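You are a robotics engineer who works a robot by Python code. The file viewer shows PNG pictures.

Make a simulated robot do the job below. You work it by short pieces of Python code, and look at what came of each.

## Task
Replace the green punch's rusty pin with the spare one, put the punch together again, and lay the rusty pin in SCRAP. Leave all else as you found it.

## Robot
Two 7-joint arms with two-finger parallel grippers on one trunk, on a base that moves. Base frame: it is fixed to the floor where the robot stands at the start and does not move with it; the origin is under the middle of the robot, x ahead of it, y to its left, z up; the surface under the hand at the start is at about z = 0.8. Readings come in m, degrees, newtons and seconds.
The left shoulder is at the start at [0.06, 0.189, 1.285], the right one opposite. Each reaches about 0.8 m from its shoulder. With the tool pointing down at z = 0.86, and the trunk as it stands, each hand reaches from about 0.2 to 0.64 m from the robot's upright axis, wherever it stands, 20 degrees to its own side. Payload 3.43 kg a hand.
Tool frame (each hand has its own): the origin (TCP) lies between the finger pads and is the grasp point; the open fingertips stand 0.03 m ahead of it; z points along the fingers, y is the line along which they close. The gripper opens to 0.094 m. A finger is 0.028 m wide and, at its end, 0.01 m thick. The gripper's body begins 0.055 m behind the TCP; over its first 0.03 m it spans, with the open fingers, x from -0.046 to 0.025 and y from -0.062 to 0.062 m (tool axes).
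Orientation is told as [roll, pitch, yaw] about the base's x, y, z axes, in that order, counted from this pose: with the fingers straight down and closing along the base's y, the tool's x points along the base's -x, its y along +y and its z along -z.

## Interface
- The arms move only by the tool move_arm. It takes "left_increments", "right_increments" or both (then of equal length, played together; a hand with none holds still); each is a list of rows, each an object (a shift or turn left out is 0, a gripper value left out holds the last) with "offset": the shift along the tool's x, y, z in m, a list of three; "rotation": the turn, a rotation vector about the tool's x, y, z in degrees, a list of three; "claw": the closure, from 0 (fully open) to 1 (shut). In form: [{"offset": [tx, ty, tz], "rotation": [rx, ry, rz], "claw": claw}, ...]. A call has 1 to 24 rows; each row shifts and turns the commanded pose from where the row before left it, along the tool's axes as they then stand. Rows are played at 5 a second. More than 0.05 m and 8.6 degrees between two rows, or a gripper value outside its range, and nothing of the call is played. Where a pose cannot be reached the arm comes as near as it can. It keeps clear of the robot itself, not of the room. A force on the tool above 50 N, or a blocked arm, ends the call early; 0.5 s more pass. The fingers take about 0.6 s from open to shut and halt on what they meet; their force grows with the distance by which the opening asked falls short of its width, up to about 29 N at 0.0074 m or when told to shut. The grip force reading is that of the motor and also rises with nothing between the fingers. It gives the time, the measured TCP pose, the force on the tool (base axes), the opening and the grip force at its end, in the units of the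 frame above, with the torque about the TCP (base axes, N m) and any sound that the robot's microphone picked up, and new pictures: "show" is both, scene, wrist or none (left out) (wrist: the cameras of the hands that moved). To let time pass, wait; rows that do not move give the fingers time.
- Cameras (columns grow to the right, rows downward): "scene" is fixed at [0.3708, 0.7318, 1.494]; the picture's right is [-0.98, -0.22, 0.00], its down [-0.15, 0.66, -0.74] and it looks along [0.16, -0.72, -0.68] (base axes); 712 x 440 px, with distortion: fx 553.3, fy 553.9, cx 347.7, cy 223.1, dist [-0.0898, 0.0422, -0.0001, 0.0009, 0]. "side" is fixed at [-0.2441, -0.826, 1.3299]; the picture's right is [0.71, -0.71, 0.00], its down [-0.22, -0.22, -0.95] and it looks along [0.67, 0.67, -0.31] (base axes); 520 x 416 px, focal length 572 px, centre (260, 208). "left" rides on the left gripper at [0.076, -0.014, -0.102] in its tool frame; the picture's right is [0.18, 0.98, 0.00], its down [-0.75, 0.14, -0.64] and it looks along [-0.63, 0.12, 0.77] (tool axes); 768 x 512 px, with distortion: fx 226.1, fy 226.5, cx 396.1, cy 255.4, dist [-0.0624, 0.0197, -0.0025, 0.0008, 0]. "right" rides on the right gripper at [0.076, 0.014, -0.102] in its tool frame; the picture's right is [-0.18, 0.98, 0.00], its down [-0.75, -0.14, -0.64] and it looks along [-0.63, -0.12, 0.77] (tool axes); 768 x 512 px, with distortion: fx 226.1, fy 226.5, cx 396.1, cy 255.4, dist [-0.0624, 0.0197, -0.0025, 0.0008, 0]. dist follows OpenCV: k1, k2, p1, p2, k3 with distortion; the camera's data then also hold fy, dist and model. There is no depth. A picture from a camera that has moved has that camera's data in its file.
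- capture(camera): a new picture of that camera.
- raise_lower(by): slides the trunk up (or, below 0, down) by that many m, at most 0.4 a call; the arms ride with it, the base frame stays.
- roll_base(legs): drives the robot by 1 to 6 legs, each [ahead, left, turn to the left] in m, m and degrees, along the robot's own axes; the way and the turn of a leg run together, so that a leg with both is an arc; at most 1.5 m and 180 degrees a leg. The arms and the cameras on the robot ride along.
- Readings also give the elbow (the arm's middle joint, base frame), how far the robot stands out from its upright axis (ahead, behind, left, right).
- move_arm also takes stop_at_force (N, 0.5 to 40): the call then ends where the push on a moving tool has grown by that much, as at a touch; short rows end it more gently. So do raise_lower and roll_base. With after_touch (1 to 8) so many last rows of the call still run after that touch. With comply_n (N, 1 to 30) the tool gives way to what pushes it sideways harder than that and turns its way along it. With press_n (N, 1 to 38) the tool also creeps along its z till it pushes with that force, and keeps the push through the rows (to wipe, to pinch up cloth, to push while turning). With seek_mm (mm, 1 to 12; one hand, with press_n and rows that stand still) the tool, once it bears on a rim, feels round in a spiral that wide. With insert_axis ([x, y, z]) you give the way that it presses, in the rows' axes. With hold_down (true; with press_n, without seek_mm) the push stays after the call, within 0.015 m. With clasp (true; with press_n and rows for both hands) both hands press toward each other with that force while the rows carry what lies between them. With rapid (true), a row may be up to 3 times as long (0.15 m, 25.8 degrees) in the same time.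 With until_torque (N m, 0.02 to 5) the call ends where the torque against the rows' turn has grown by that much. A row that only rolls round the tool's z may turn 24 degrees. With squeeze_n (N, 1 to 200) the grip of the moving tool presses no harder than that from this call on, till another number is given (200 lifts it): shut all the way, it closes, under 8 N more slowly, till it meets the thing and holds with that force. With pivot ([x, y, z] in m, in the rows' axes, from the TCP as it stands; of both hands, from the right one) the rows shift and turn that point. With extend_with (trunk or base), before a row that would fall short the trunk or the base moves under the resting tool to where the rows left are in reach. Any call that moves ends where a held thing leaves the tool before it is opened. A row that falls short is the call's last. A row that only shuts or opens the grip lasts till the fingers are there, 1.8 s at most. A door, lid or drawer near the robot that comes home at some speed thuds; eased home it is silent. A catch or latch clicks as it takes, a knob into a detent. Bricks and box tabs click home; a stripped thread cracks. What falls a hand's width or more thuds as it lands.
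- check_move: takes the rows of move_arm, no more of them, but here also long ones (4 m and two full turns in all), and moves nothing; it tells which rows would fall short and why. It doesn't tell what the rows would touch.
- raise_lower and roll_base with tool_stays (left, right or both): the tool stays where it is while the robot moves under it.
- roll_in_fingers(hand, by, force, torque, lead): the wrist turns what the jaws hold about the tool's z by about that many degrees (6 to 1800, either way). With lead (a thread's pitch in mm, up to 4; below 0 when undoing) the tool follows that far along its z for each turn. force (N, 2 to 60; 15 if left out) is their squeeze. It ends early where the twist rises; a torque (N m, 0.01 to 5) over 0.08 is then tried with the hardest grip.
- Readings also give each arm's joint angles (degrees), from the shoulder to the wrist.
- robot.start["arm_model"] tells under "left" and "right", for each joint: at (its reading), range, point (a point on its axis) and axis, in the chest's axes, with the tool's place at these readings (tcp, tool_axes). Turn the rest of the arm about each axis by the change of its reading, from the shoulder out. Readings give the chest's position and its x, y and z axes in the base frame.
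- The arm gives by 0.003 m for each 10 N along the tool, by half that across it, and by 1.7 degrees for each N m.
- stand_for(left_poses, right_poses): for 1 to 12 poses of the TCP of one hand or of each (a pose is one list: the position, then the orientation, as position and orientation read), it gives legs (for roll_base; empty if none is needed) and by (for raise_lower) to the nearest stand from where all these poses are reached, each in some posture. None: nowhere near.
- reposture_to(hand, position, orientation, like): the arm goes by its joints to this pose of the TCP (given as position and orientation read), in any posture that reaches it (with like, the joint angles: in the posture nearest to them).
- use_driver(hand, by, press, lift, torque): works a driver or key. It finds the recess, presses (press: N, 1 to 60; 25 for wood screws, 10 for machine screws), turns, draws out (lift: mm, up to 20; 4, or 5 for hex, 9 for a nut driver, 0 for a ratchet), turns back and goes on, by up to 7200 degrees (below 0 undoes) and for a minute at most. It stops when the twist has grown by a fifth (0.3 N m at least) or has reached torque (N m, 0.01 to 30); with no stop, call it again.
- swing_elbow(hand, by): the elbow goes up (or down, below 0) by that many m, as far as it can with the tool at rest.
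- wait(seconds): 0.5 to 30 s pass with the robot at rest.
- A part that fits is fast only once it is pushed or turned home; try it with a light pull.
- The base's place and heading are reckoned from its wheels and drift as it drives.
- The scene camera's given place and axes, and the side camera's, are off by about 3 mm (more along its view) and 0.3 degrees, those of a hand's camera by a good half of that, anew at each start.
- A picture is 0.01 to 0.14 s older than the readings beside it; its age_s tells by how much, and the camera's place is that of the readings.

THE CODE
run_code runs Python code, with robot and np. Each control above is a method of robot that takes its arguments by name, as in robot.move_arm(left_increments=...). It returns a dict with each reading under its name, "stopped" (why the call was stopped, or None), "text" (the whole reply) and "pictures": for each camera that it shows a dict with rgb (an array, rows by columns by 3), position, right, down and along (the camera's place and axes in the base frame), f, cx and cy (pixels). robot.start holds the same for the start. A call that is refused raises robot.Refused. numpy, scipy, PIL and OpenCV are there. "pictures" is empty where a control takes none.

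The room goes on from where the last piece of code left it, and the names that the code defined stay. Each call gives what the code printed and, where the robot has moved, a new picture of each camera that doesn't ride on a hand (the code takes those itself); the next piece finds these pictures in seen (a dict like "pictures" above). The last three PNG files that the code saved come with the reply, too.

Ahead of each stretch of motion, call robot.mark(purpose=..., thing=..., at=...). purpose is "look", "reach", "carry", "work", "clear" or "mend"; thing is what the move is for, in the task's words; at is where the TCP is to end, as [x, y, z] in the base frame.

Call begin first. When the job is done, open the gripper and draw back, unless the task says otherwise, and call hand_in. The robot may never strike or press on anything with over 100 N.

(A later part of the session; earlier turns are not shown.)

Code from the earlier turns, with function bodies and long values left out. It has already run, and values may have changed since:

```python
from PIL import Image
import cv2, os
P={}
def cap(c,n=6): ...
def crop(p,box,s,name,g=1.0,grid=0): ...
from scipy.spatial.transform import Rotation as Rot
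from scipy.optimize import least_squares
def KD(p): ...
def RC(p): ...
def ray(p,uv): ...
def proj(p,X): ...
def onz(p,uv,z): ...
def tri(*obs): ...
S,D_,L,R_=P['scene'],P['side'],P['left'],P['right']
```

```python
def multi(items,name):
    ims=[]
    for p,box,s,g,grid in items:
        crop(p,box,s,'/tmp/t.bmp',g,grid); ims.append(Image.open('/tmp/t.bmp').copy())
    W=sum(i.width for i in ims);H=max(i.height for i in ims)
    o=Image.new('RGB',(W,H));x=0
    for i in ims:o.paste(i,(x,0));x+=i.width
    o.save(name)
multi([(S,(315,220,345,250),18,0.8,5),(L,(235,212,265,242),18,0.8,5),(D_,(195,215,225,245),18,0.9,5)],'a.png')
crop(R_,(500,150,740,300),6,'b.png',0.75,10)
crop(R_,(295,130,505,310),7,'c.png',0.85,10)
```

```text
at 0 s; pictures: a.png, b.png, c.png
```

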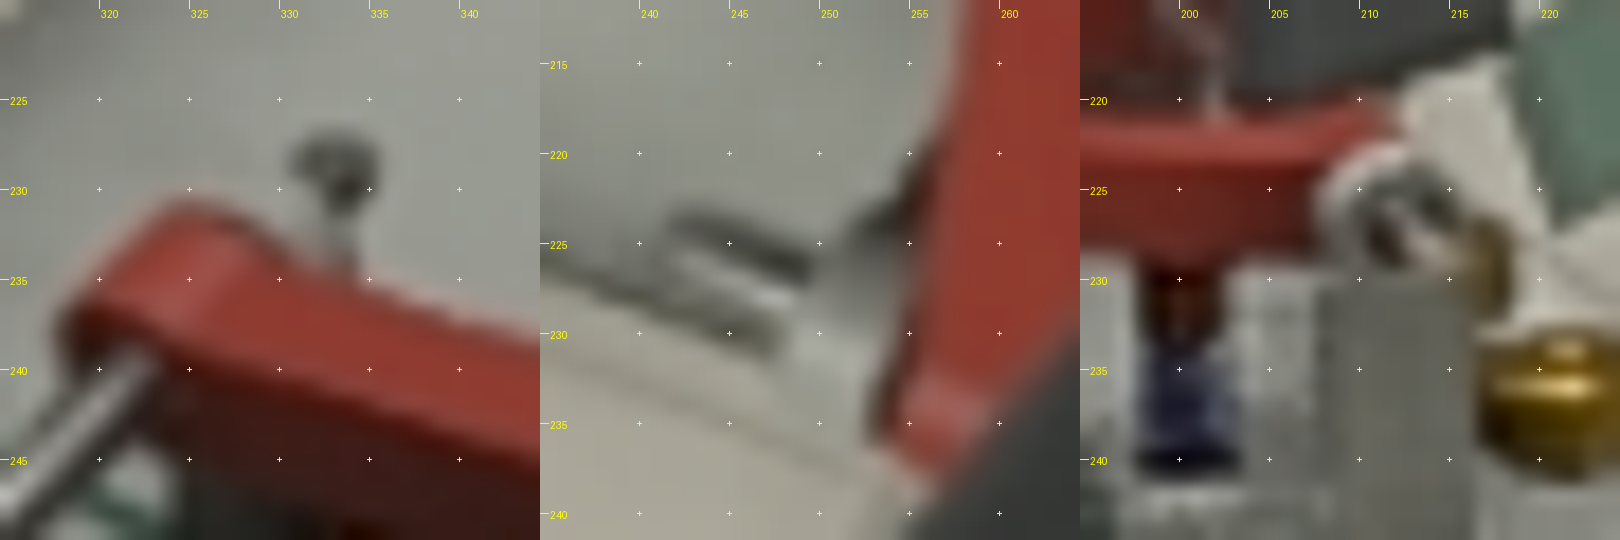

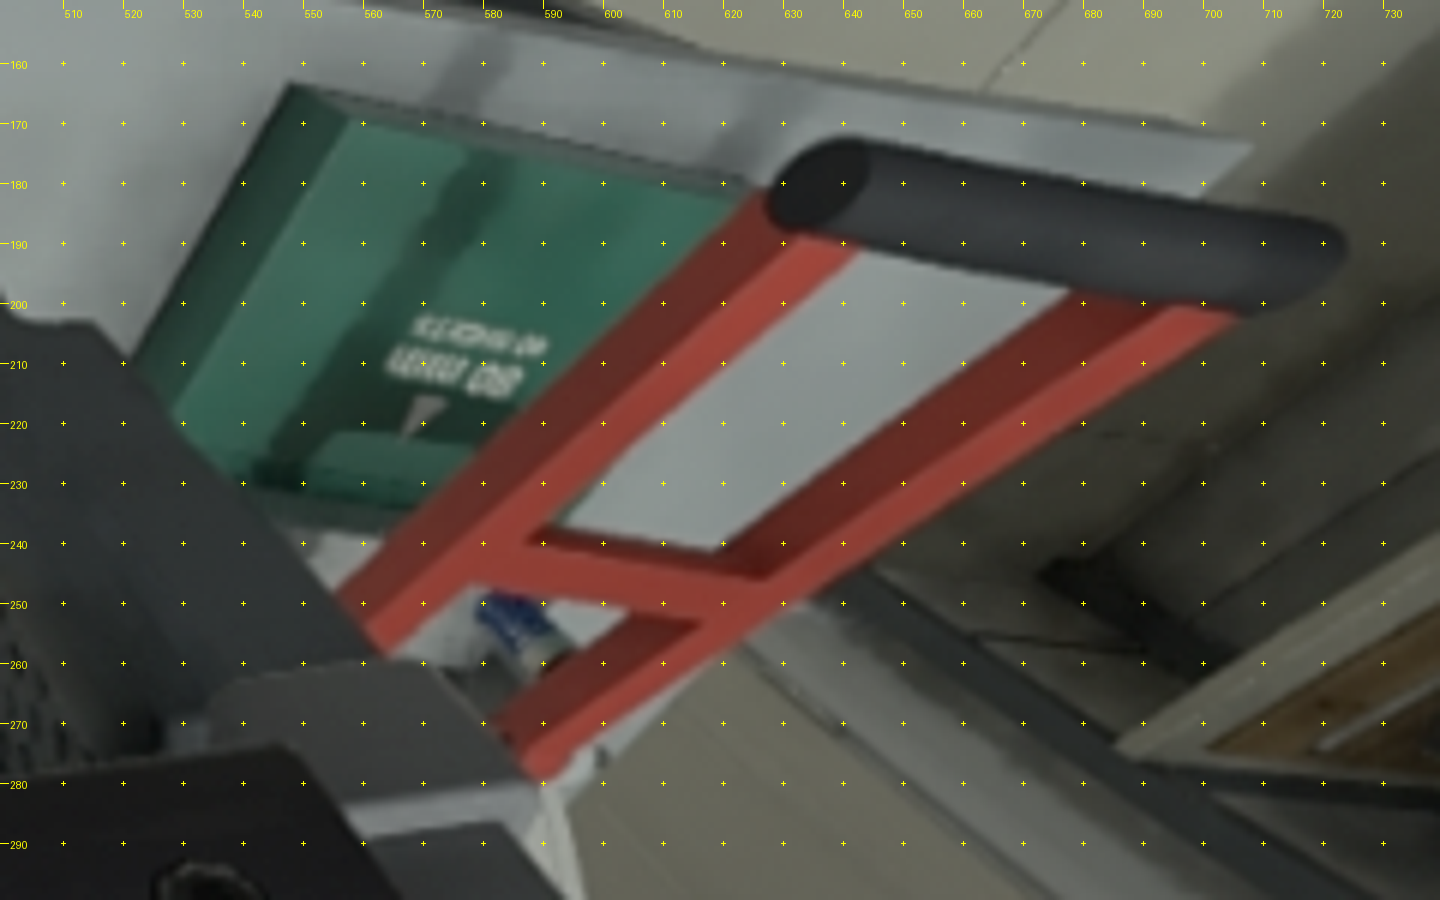

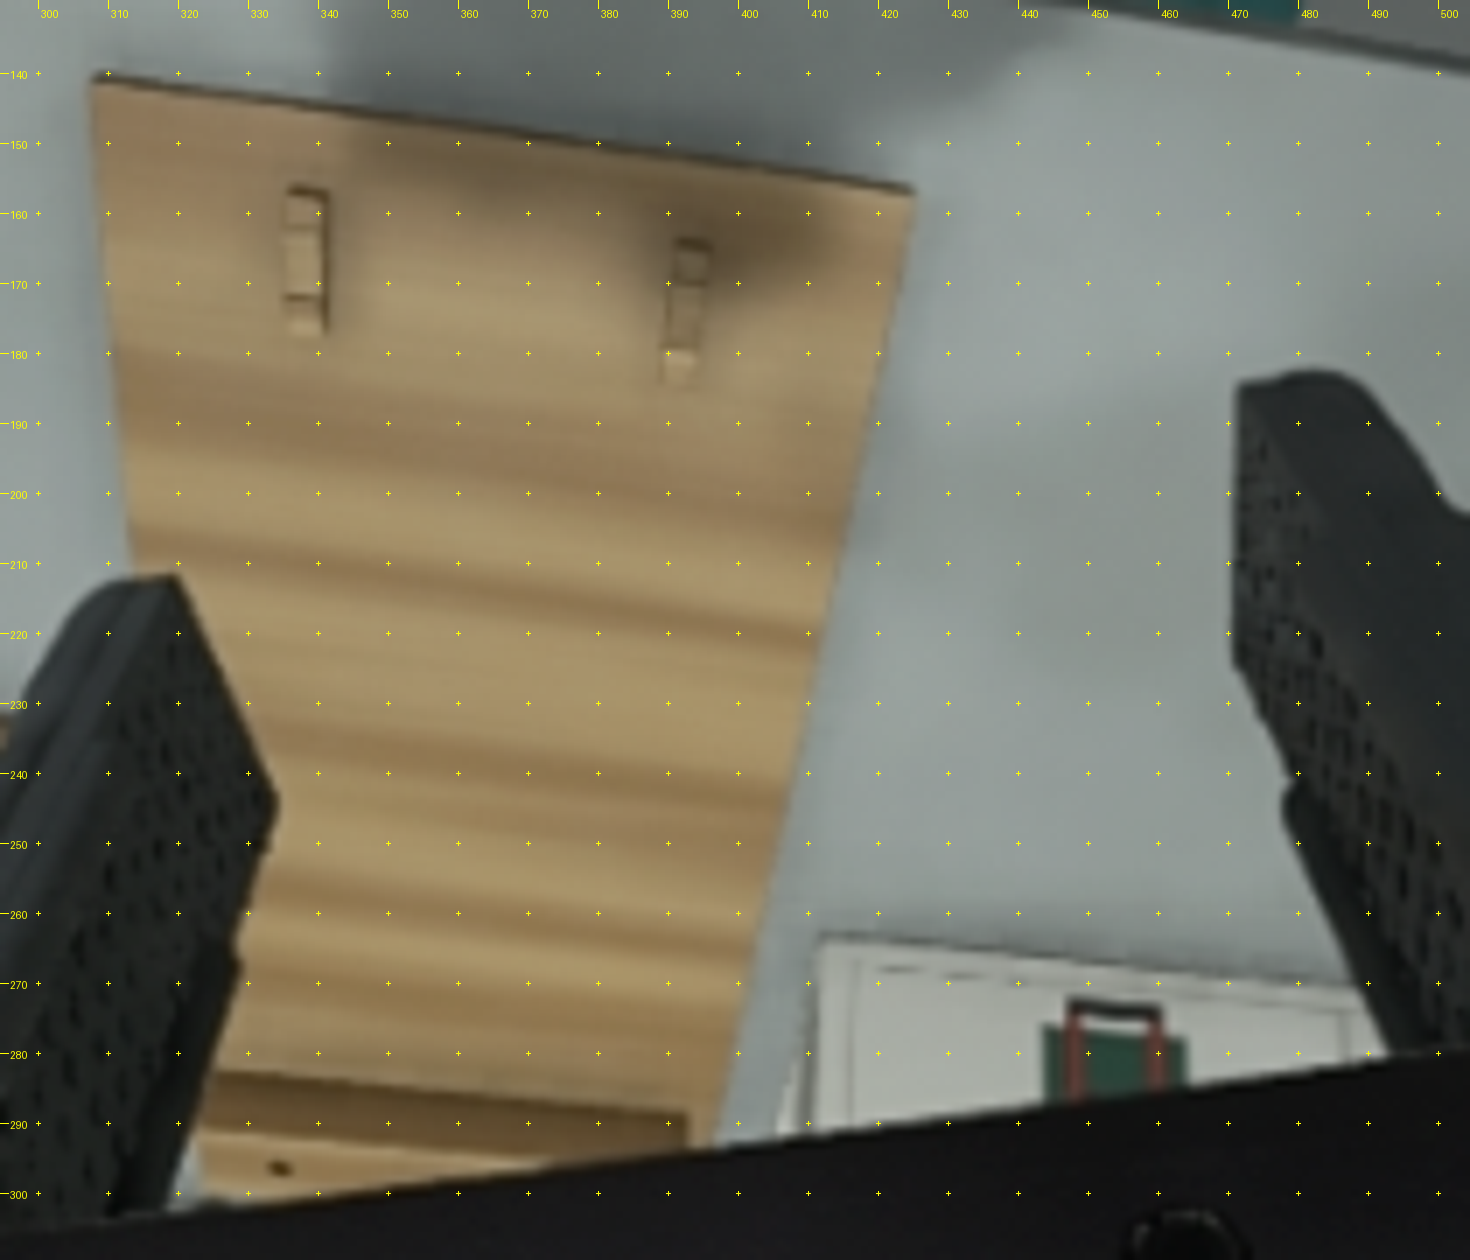

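```python
crop(L,(0,0,200,290),5,'a.png',0.85,10)
crop(S,(290,100,480,240),8,'b.png',0.75,10)
crop(D_,(220,110,370,295),7,'c.png',0.9,10)
```

```text
at 0 s; pictures: a.png, b.png, c.png
```

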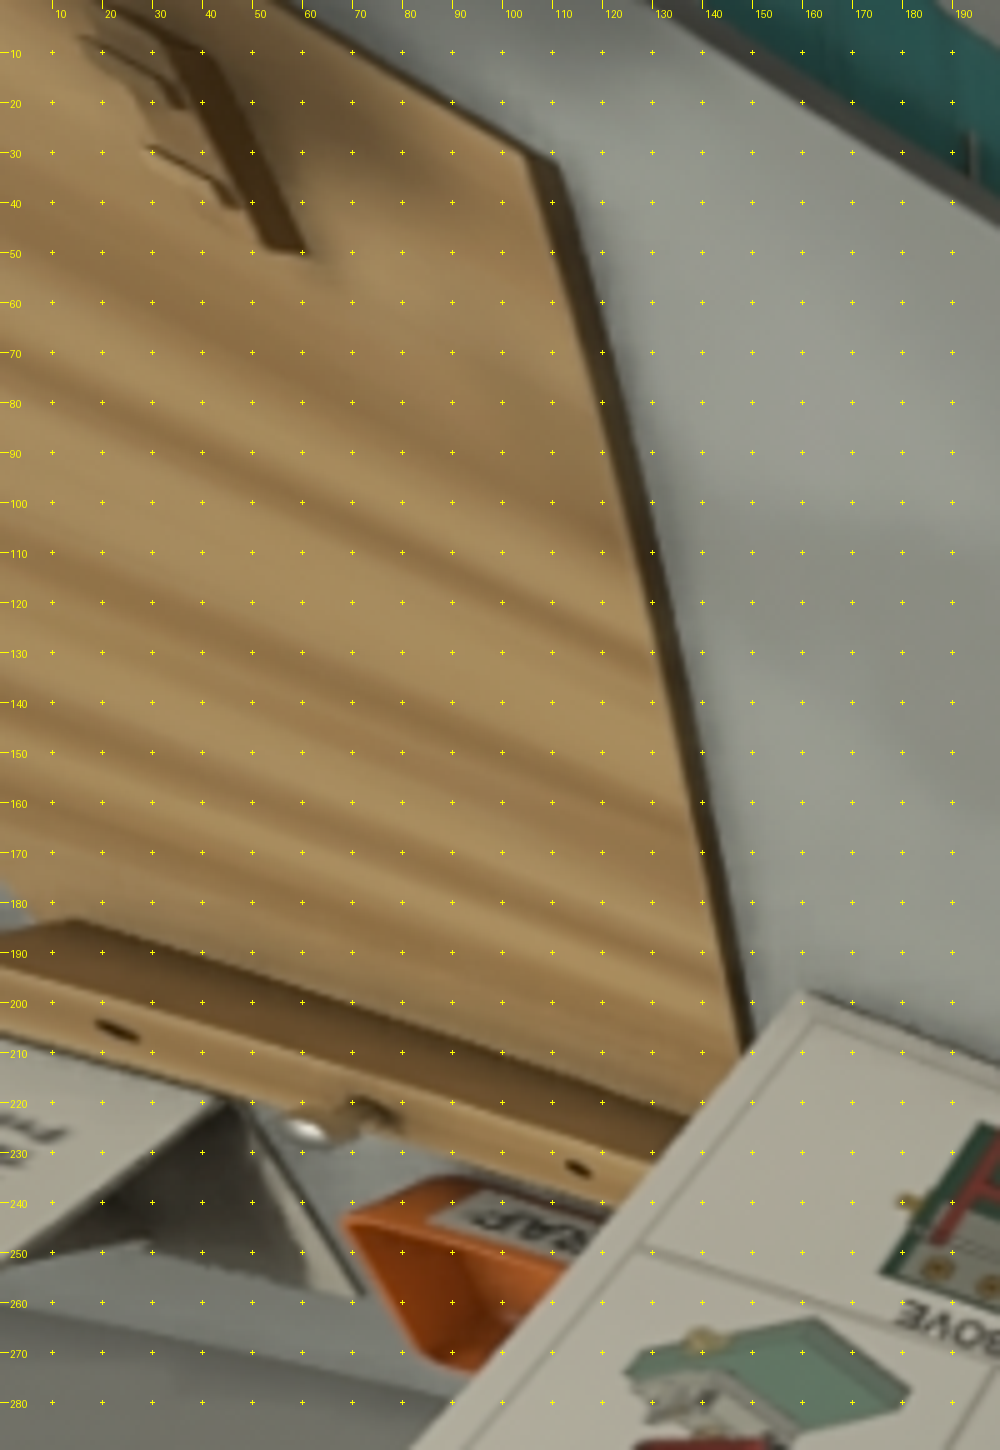

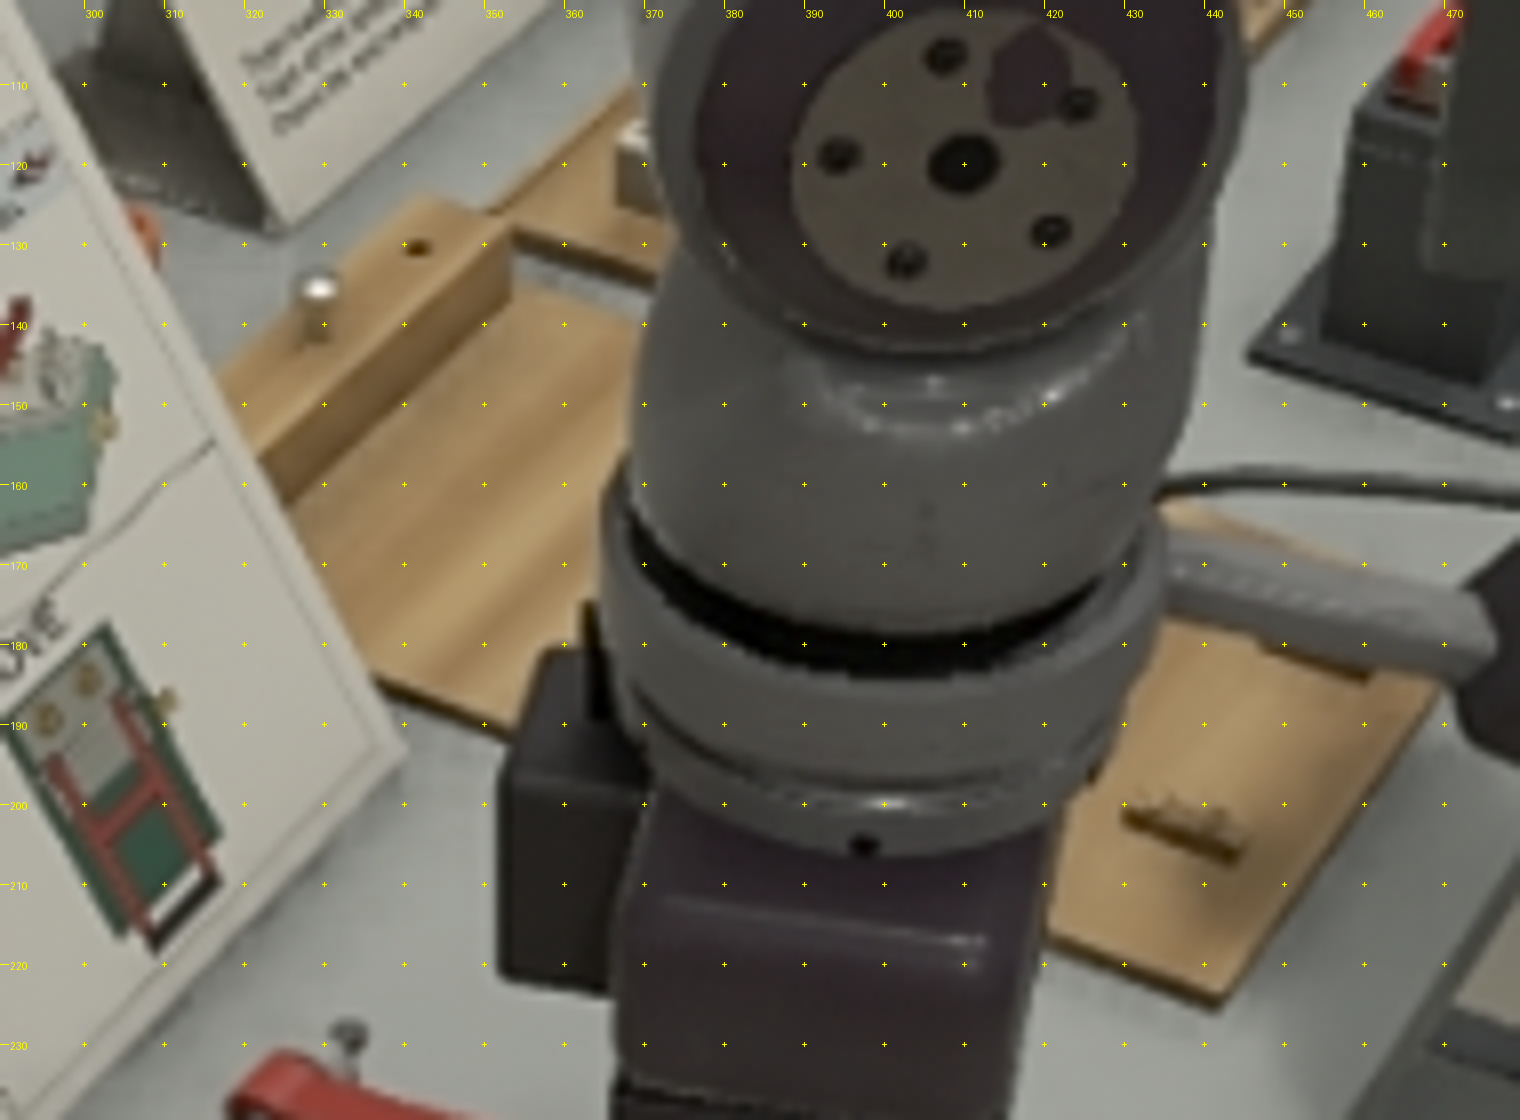

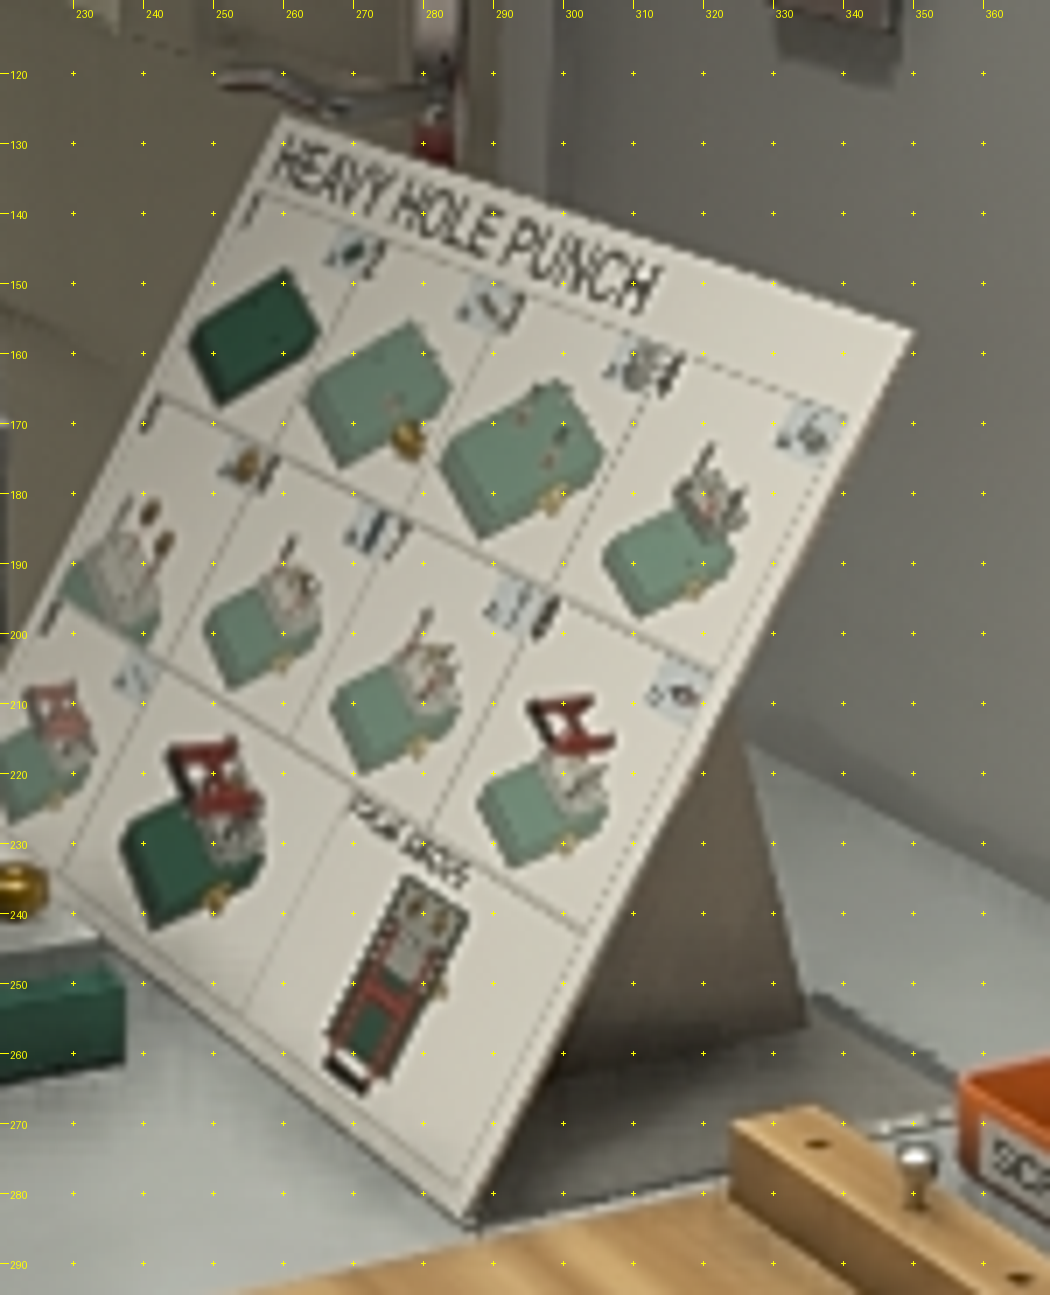

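```python
obs={
'bFLb':{'S':(357.5,359.7),'D':(143.5,253),'L':(380.5,168.3)},
'bFLt':{'S':(358,348.5),'D':(143,242)},
'bFRb':{'D':(158.5,275),'L':(290,115.5),'R':(547.7,163.2)},
'bFRt':{'D':(157.8,263.5),'R':(557.7,168.7)},
'boardFL':{'S':(442,224),'D':(196,307.5),'L':(104.5,30.5),'R':(425.3,157.7)},
'boardFR':{'D':(231,350.3),'R':(307.3,141.3)},
'holeR':{'S':(341.6,130.4),'D':(365,292),'L':(23,205.5),'R':(334.5,296.3)},
'holeL':{'D':(336.3,272.8),'L':(115.3,233)},
'chartBR':{'S':(340.3,194.3),'D':(286,283.7),'L':(160.5,197.5),'R':(411.7,263.3)},
'chartTR':{'S':(266.2,52),'D':(350,157)},
'chartTL':{'S':(69.8,178.7),'D':(260,126)},
'spare':{'S':(329.3,135.7),'D':(350.3,275),'L':(63,225.5)},
'xFR':{'S':(361,251.5),'R':(587,239.7),'L':(272.7,201.3)},
'xFL':{'S':(336.5,278),'R':(627.5,246),'D':(170,212)},
'xBR':{'S':(353.3,248),'R':(578,246.7),'L':(271,209)},
'xBL':{'S':(327,275.3),'R':(616.5,253.2)},
'handleR':{'D':(142,223.5),'R':(635.7,180.3)},
'rodtip':{'S':(281.8,280.5),'L':(334,263.5)},
'rodhead':{'S':(333.3,229.3),'L':(241.3,226),'D':(213.3,227.3)},
'nutR':{'S':(303.5,250.5),'D':(221.5,234)},
'arrow':{'D':(182.5,246.7),'R':(566,223.5)},
}
cams={'S':S,'D':D_,'L':L,'R':R_}
def adj(p,d):
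    q=dict(p); R=RC(p); R2=R@Rot.from_rotvec(d[3:]).as_matrix()
    q['position']=p['position']+R@d[:3]; q['right'],q['down'],q['along']=R2.T; return q
names=list(obs)
X0=np.array([tri(*[(cams[c],uv) for c,uv in obs[n].items()])[0] for n in names])
sig={'S':(.003,.3),'D':(.003,.3),'L':(.0017,.17),'R':(.0017,.17)}
def res(x):
    cs={c:adj(cams[c],x[6*i:6*i+6]) for i,c in enumerate('SDLR')}
    X=x[24:].reshape(-1,3); r=[]
    for n,Xi in zip(names,X):
        for c,uv in obs[n].items(): r+=list((proj(cs[c],Xi)[0]-uv)/0.5)
    for i,c in enumerate('SDLR'):
        r+=list(x[6*i:6*i+3]/sig[c][0])+list(np.degrees(x[6*i+3:6*i+6])/sig[c][1])
    return np.array(r)
o=least_squares(res,np.r_[np.zeros(24),X0.ravel()],x_scale=1e-3,loss='soft_l1')
print(o.cost)
dcam={c:o.x[6*i:6*i+6] for i,c in enumerate('SDLR')}
for c in dcam: print(c,dcam[c][:3]*1000,np.degrees(dcam[c][3:]))
C={c:adj(cams[c],dcam[c]) for c in cams}
PT=dict(zip(names,o.x[24:].reshape(-1,3)))
for n in names: print(n,PT[n],{c:np.round(proj(C[c],PT[n])[0]-uv,1).tolist() for c,uv in obs[n].items()})
for a,b in [('bFLb','bFRb'),('boardFL','boardFR'),('rodtip','rodhead'),('xFL','xFR'),('xBL','xBR'),('holeL','holeR'),('chartTL','chartTR')]:
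    d=PT[a]-PT[b]; print(a,b,np.linalg.norm(d),np.degrees(np.arctan2(-d[0],d[1])))
```

```text
14.048565333240822
S [-2.4485 -1.9813  1.5716] [ 0.0523 -0.3998  0.0404]
D [ 1.9314 -0.5769 -0.2913] [-0.064   0.0442  0.0242]
L [ 1.2344 -0.1625 -4.2623] [-0.0519 -0.1169 -0.1195]
R [ 0.1967 -0.85    1.6592] [ 0.0769 -0.043   0.1207]
bFLb [0.4646 0.2792 0.8007] {'S': [0.2, -0.0], 'D': [0.2, 0.0], 'L': [0.1, 0.1]}
bFLt [0.4644 0.2792 0.8293] {'S': [-0.1, -0.0], 'D': [-0.1, 0.1]}
bFRb [0.4162 0.1499 0.8002] {'D': [0.0, 0.0], 'L': [0.1, -0.2], 'R': [0.0, 0.2]}
bFRt [0.4146 0.1491 0.8285] {'D': [-0.3, 0.0], 'R': [-0.1, 0.1]}
boardFL [ 0.3733 -0.0353  0.806 ] {'S': [-0.1, 0.2], 'D': [0.1, -0.4], 'L': [0.0, -0.1], 'R': [-0.2, -0.1]}
boardFR [ 0.3192 -0.196   0.8051] {'D': [0.2, -0.1], 'R': [0.1, -0.2]}
holeR [ 0.6138 -0.2593  0.8328] {'S': [0.5, 0.1], 'D': [0.2, -0.0], 'L': [0.0, 0.2], 'R': [0.1, -0.0]}
holeL [ 0.6454 -0.1641  0.8325] {'D': [-0.1, 0.1], 'L': [-0.0, 0.1]}
chartBR [ 0.5773 -0.0839  0.8021] {'S': [-0.3, -0.2], 'D': [-0.2, 0.7], 'L': [-0.2, 0.2], 'R': [0.3, -0.1]}
chartTR [ 0.7188 -0.1316  1.0636] {'S': [0.0, 0.1], 'D': [0.0, -0.1]}
chartTL [0.8508 0.2675 1.0639] {'S': [-0.0, -0.0], 'D': [-0.0, 0.1]}
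spare [ 0.6299 -0.2109  0.848 ] {'S': [-0.1, 0.2], 'D': [0.0, -0.0], 'L': [-0.1, 0.0]}
xFR [0.4854 0.1631 0.9085] {'S': [-0.3, -0.7], 'R': [0.0, 0.0], 'L': [0.2, -0.4]}
xFL [0.5076 0.224  0.9092] {'S': [0.0, 0.1], 'R': [-0.2, 0.1], 'D': [-0.3, -0.4]}
xBR [0.4985 0.1573 0.9056] {'S': [-0.4, 0.2], 'R': [0.1, -0.1], 'L': [-0.3, -0.1]}
xBL [0.5229 0.2187 0.9055] {'S': [0.1, 0.1], 'R': [-0.0, 0.1]}
handleR [0.4023 0.1807 0.9168] {'D': [-0.0, -0.0], 'R': [-0.0, 0.0]}
rodtip [0.5883 0.2299 0.8898] {'S': [0.2, 0.4], 'L': [-0.3, 0.3]}
rodhead [0.5414 0.1061 0.8914] {'S': [0.3, -1.2], 'L': [0.7, -0.1], 'D': [0.2, 0.1]}
nutR [0.5863 0.1318 0.8564] {'S': [-0.1, -0.1], 'D': [-0.2, 0.1]}
arrow [0.5132 0.1869 0.8298] {'D': [0.2, -0.1], 'R': [0.1, -0.1]}
bFLb bFRb 0.13803380756477737 -20.53214679616874
boardFL boardFR 0.16960461412645111 -18.60098644139466
rodtip rodhead 0.13240225464308078 -20.78029418731038
xFL xFR 0.06486155257480984 -20.015679666100215
xBL xBR 0.06609083650321018 -21.630541121435
holeL holeR 0.10027964772288386 -18.383555064403616
chartTL chartTR 0.42039908289153904 -18.300713179777212
at 0 s; pictures: none, as the robot has not moved
```

```python
yaw=np.radians(-20.6)
U=np.array([np.cos(yaw),np.sin(yaw),0]);V=np.array([-np.sin(yaw),np.cos(yaw),0]);Z=np.array([0,0,1.])
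O=(PT['bFLb']+PT['bFRb'])/2; O[2]=0
mid=(PT['rodtip']+PT['rodhead'])/2
O=O+U*((mid-O)@U)
def W(u,v,z): return O+u*U+v*V+z*Z
def Q(X): X=np.array(X)-O; return np.array([X@U,X@V,X@Z]).T
print(O)
for n in names: print(n,(Q(PT[n])*1000).round(1))
def onv(p,uv,v):
    o,d=ray(p,uv); return Q(o+d*((v-(o-O)@V)/(d@V)))*1000
def onu(p,uv,u):
    o,d=ray(p,uv); return Q(o+d*((u-(o-O)@U)/(d@U)))*1000
def qz(p,uv,z): return Q(onz(p,uv,z))*1000
print('BR bottom',qz(C['D'],(237.3,261.3),.8),'BL',qz(C['S'],(259,305),.8))
print('along rod L cam')
for uv in [(241.3,226),(248.7,228.7),(254,231),(322,259),(327.5,261.5),(334,263.5)]: print(uv,qz(C['L'],uv,.8905))
print('pin R side')
for uv in [(200.5,241),(200.3,233.5),(200.2,229),(197.7,231),(202.6,231),(197.5,240),(203.5,240)]: print(uv,onv(C['D'],uv,-.04))
print('pin L scene')
for uv in [(307.3,291.3),(307,283),(302.6,283),(311.3,284)]: print(uv,onv(C['S'],uv,.04))
print('head corners')
for uv in [(309,310.3),(263.7,287.3)]: print(uv,qz(C['S'],uv,.829))
for uv in [(196.3,242.3),(196.5,251),(207.5,240),(216.5,240),(233.5,243),(212,222)]: print(uv,onv(C['D'],uv,-.056))
print('cradles')
for uv in [(336,157.5),(341,158),(335.5,177.5),(340.5,177.8),(391,165),(396,165.5),(389.5,184),(394,184.5),(337.5,162.5),(337.5,172)]: print(uv,qz(C['R'],uv,.812),onz(C['R'],uv,.812))
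print('tray')
for uv in [(356.5,276),(385,294.3),(388.5,294.3)]: print(uv,onz(C['D'],uv,.8))
for uv in [(356.5,264),(387,257),(387,282),(415,273)]: print(uv,onz(C['D'],uv,.832))
```

```text
[0.5648 0.1678 0.    ]
bFLb [-133.    69.   800.7]
bFLt [-133.1   69.   829.3]
bFRb [-132.8  -69.   800.2]
bFRt [-134.   -70.3  828.5]
boardFL [-107.8 -257.5  806. ]
boardFR [-101.9 -427.   805.1]
holeR [ 196.1 -382.5  832.8]
holeL [ 192.3 -282.3  832.5]
chartBR [ 100.2 -231.1  802.1]
chartTR [ 249.5 -226.1 1063.6]
chartTL [ 232.7  194.  1063.9]
spare [ 194.2 -331.5  848. ]
xFR [-72.6 -32.3 908.5]
xFL [-73.3  32.6 909.2]
xBR [-58.3 -33.1 905.6]
xBL [-57.1  32.9 905.5]
handleR [-156.7  -45.1  916.8]
rodtip [  0.2  66.5 889.8]
rodhead [ -0.2 -65.9 891.4]
nutR [ 32.8 -26.1 856.4]
arrow [-55.   -0.2 829.8]
BR bottom [ 54.9833 -69.6328 800.    ] BL [ 55.1834  69.034  800.    ]
along rod L cam
(241.3, 226) [  1.2734 -67.0719 890.5   ]
(248.7, 228.7) [  0.5278 -57.4412 890.5   ]
(254, 231) [  0.6296 -50.3639 890.5   ]
(322, 259) [ -0.389   47.7666 890.5   ]
(327.5, 261.5) [  0.0129  56.5848 890.5   ]
(334, 263.5) [ -1.3392  66.4838 890.5   ]
pin R side
(200.5, 241) [-23.6718 -40.     853.0226]
(200.3, 233.5) [-23.5309 -40.     871.4188]
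(200.2, 229) [-23.3991 -40.     882.3742]
(197.7, 231) [-29.5335 -40.     878.4373]
(202.6, 231) [-17.8105 -40.     876.652 ]
(197.5, 240) [-30.7864 -40.     856.6238]
(203.5, 240) [-16.3562 -40.     854.3193]
pin L scene
(307.3, 291.3) [-23.7795  40.     856.1596]
(307, 283) [-24.5695  40.     875.531 ]
(302.6, 283) [-16.0187  40.     870.1948]
(311.3, 284) [-32.637   40.     878.3417]
head corners
(309, 310.3) [-33.3737  51.2347 829.    ]
(263.7, 287.3) [ 54.0642  53.5377 829.    ]
(196.3, 242.3) [-38.9201 -56.     857.9799]
(196.5, 251) [-39.2083 -56.     836.7974]
(207.5, 240) [-12.0895 -56.     859.2723]
(216.5, 240) [  9.6636 -56.     855.7984]
(233.5, 243) [ 51.5231 -56.     841.611 ]
(212, 222) [ -0.0529 -56.     901.0652]
cradles
(336, 157.5) [ -87.9528 -384.9083  812.    ] [ 0.347  -0.1616  0.812 ]
(341, 158) [ -88.4125 -377.7419  812.    ] [ 0.3491 -0.1547  0.812 ]
(335.5, 177.5) [ -58.1085 -385.2879  812.    ] [ 0.3748 -0.1724  0.812 ]
(340.5, 177.8) [ -58.88   -377.7343  812.    ] [ 0.3767 -0.1651  0.812 ]
(391, 165) [ -90.5312 -305.0825  812.    ] [ 0.3727 -0.086   0.812 ]
(396, 165.5) [ -91.0663 -297.7495  812.    ] [ 0.3748 -0.0789  0.812 ]
(389.5, 184) [ -61.6392 -302.7814  812.    ] [ 0.4005 -0.094   0.812 ]
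(394, 184.5) [ -62.0322 -295.8161  812.    ] [ 0.4026 -0.0873  0.812 ]
(337.5, 162.5) [ -81.1642 -382.6383  812.    ] [ 0.3542 -0.1618  0.812 ]
(337.5, 172) [ -67.0846 -382.4036  812.    ] [ 0.3674 -0.1666  0.812 ]
tray
(356.5, 276) [ 0.722  -0.1625  0.8   ]
(385, 294.3) [ 0.6902 -0.2569  0.8   ]
(388.5, 294.3) [ 0.6952 -0.262   0.8   ]
(356.5, 264) [ 0.7146 -0.1658  0.832 ]
(387, 257) [ 0.795  -0.1909  0.832 ]
(387, 282) [ 0.6838 -0.2633  0.832 ]
(415, 273) [ 0.7628 -0.2804  0.832 ]
at 0 s; pictures: none, as the robot has not moved
```

```python
R0=np.diag([-1.,1,-1])
def Rof(rpy): return Rot.from_euler('xyz',rpy,degrees=True).as_matrix()@R0
def rpy(R): return Rot.from_matrix(R@R0.T).as_euler('xyz',degrees=True)
def rot(ax,deg): return Rot.from_rotvec(np.radians(deg)*np.array(ax)/np.linalg.norm(ax)).as_matrix()
def pose(p,R): return list(map(float,p))+list(map(float,rpy(R)))
Rrod=Rof([0,0,69.4]); Rpin=Rof([0,0,-20.6])
Rlev=rot(V,9.5)@rot(U,-28)@Rof([0,0,-110.6])
print('lever tool axes in punch frame',np.array([U,V,Z])@Rlev)
Rtray=rot(V,-35)@Rpin
print(np.array([U,V,Z])@Rtray)
rp=[pose(W(0,-.072,.915),Rrod),pose(W(0,-.21,.915),Rrod),pose(W(-.072,-.413,.84),Rrod),pose(W(-.029,-.04,.905),Rpin),pose(W(-.029,-.04,.98),Rpin),pose(W(.19,-.3315,.868),Rpin),pose(W(.19,-.3315,.95),Rpin),pose([.72,-.22,.87],Rtray)]
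lp=[pose(W(-.065,0,.902)-.015*Rlev[:,2],Rlev),pose(W(-.1,0.15,.98),Rlev)]
print(robot.stand_for(left_poses=lp,right_poses=rp))
# base outline and table edge
for uv in [(345,25),(362,55),(385,58),(455,32),(472,5)]: print(uv,onz(C['R'],uv,.3),onz(C['R'],uv,.2))
for uv in [(472,400),(482,365),(510,353),(610,370)]: print(uv,onz(C['S'],uv,.3),onz(C['S'],uv,.2))
for uv in [(150,84),(400,124),(708,173)]: print('edge',onz(C['R'],uv,.8),qz(C['R'],uv,.8))
crop(S,(300,100,712,440),3.5,'a.png',0.6,20)
```

```text
lever tool axes in punch frame [[-0.0775  0.9863 -0.1457]
 [ 0.8829  0.     -0.4695]
 [-0.463  -0.165  -0.8708]]
[[-0.8192  0.      0.5736]
 [-0.      1.     -0.    ]
 [-0.5736 -0.     -0.8192]]
{'stopped': None, 'text': 'legs: [[0.15, 0.075, 0.0]]\nby: 0.0', 'legs': [[0.15, 0.075, 0.0]], 'by': 0.0, 'pictures': {}}
(345, 25) [ 0.1416 -0.176   0.3   ] [ 0.1268 -0.1899  0.2   ]
(362, 55) [ 0.2103 -0.1477  0.3   ] [ 0.2036 -0.1582  0.2   ]
(385, 58) [ 0.2294 -0.0842  0.3   ] [ 0.225  -0.0873  0.2   ]
(455, 32) [0.2111 0.1163 0.3   ] [0.2045 0.1369 0.2   ]
(472, 5) [0.1684 0.1609 0.3   ] [0.1567 0.1868 0.2   ]
(472, 400) [0.2398 0.0067 0.3   ] [ 0.2286 -0.0539  0.2   ]
(482, 365) [ 0.2216 -0.097   0.3   ] [ 0.2089 -0.1662  0.2   ]
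(510, 353) [ 0.1529 -0.1481  0.3   ] [ 0.1344 -0.2216  0.2   ]
(610, 370) [-0.0969 -0.1478  0.3   ] [-0.1363 -0.2213  0.2   ]
edge [ 0.2185 -0.3675  0.8   ] [-135.8354 -622.8565  800.    ]
edge [ 0.3243 -0.0638  0.8   ] [-143.6227 -301.3816  800.    ]
edge [0.4799 0.4063 0.8   ] [-163.3857  193.361   800.    ]
at 0 s; pictures: scene, side, a.png
```

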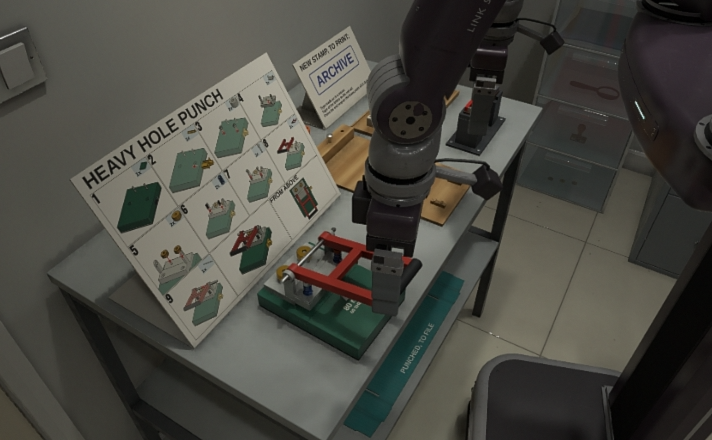

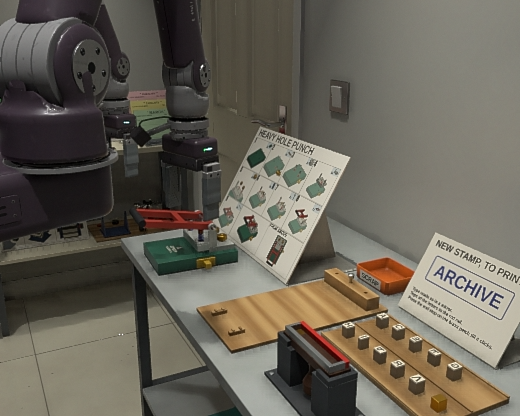

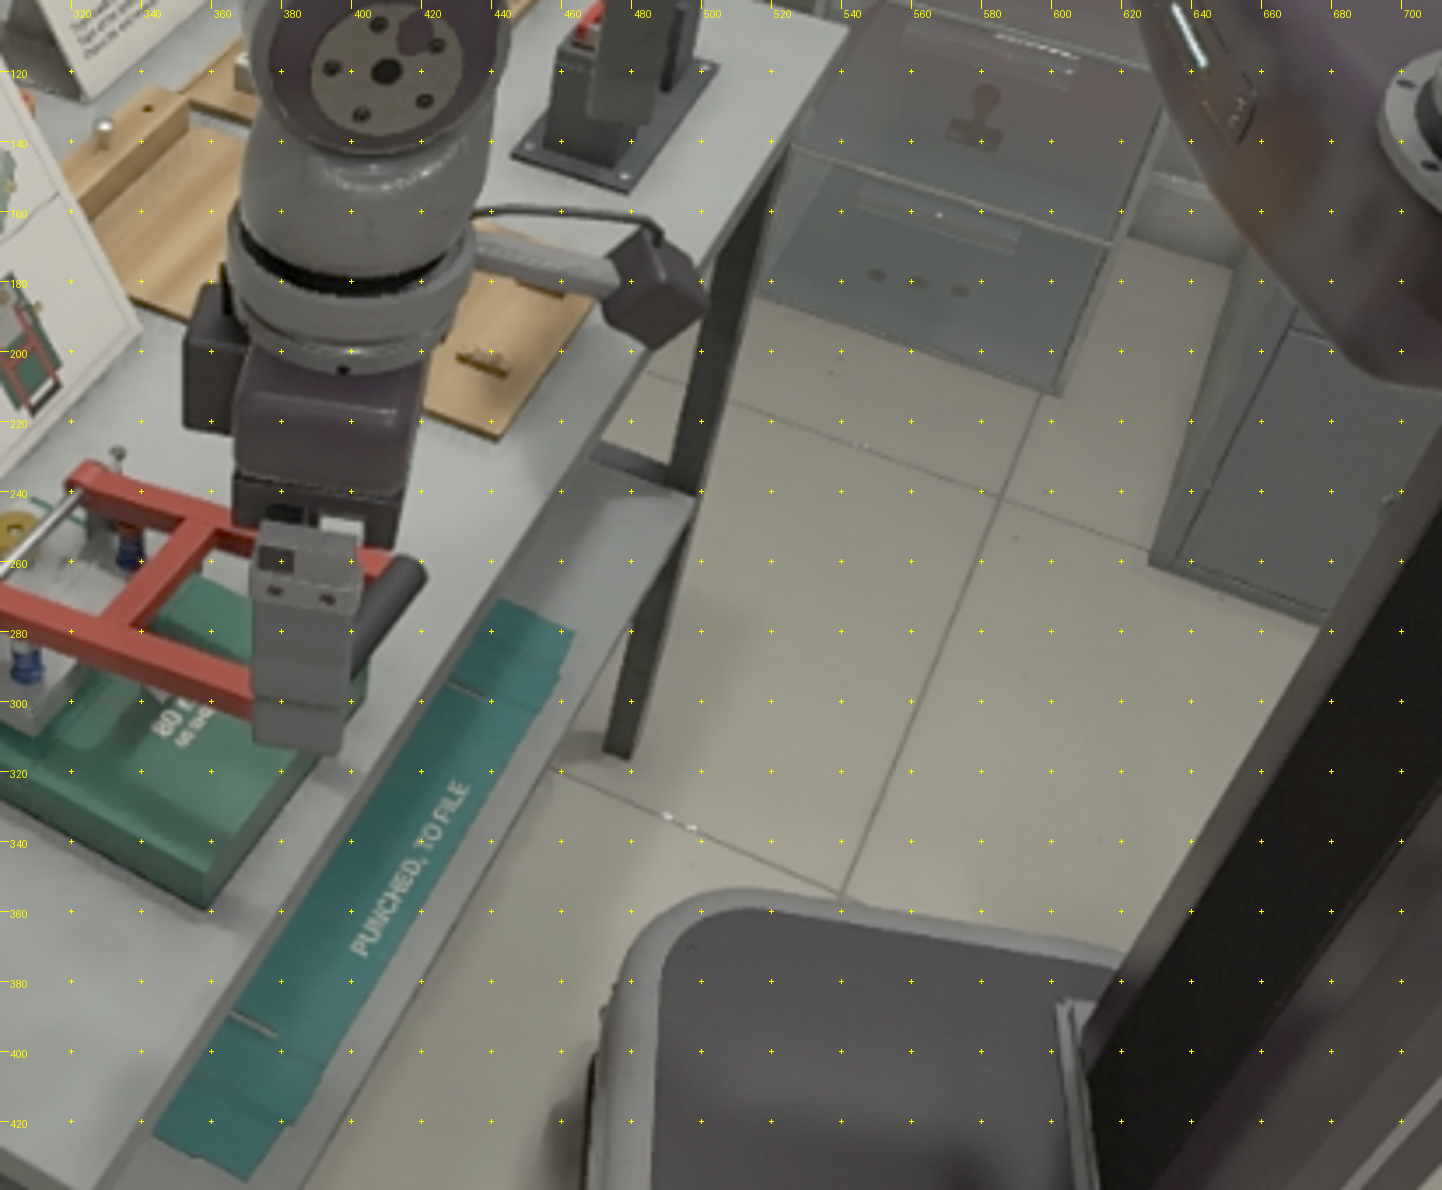

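```python
ST={}
def upd(r,show=True):
    for k,v in r.items():
        if k not in('pictures',): ST[k]=v
    if show: print(r['text'])
    return r
def cur(h): return np.array(ST[h+'_position']),Rof(ST[h+'_orientation'])
robot.mark(purpose='reach',thing="green punch",at=[0.427,0.026,1.048])
r=upd(robot.roll_base(legs=[[0.085,0.10,0]]))
P1={c:cap(c,4) for c in ['scene','side','left','right']}
def overlay(p,pts,box,s,name,g=.8,lines=(),grid=10):
    from PIL import ImageDraw
    crop(p,box,s,'/tmp/t.bmp',g,grid); im=Image.open('/tmp/t.bmp').copy(); d=ImageDraw.Draw(im)
    f=lambda X:[((u+.5-box[0])*s,(v+.5-box[1])*s) for u,v in proj(p,X)]
    if len(pts):
        for x,y in f(pts): d.ellipse([x-3,y-3,x+3,y+3],outline='cyan')
    for l in lines: d.line(f(l),fill='cyan')
    im.save(name)
pts=np.array(list(PT.values()))
overlay(P1['left'],pts,(0,0,400,300),3.5,'a.png')
overlay(P1['right'],pts,(200,50,700,330),3,'b.png')
```

```text
t: 1.9
left_position: [0.508, 0.3919, 1.0387]
left_orientation: [-0.1, 0.2, -0.1]
left_contact_force: [0.0, -0.6, -0.6]
left_wrist_torque: [0.02, 0.01, 0.01]
left_opening: 0.094
left_grasp_force: 0.0
left_joint angles: [16.2, 33.7, 21.2, 101.7, 0.1, 23.4, -16.2]
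left_elbow: [0.3728, 0.3534, 1.4811]
right_position: [0.4264, 0.0237, 1.0482]
right_orientation: [-0.1, 0.1, 0.0]
right_contact_force: [-0.2, -0.1, -0.6]
right_wrist_torque: [0.04, -0.01, 0.03]
right_opening: 0.0943
right_grasp_force: 0.0
right_joint angles: [-22.3, 22.3, 27.4, 116.2, -0.2, 14.0, 22.4]
right_elbow: [0.3367, -0.0153, 1.5088]
trunk travel left (down, up): [-0.857, 0.133]
robot x, y, heading: [0.0881, 0.097, -0.0]
stands out: [0.473, 0.262, 0.356, 0.274]
chest position: [0.0864, 0.0978, 1.2845]
chest axes: [[1.0, -0.001, -0.0014], [0.001, 1.0, -0.0005], [0.0014, 0.0005, 1.0]]
at 2 s; pictures: scene, side, a.png, b.png
```

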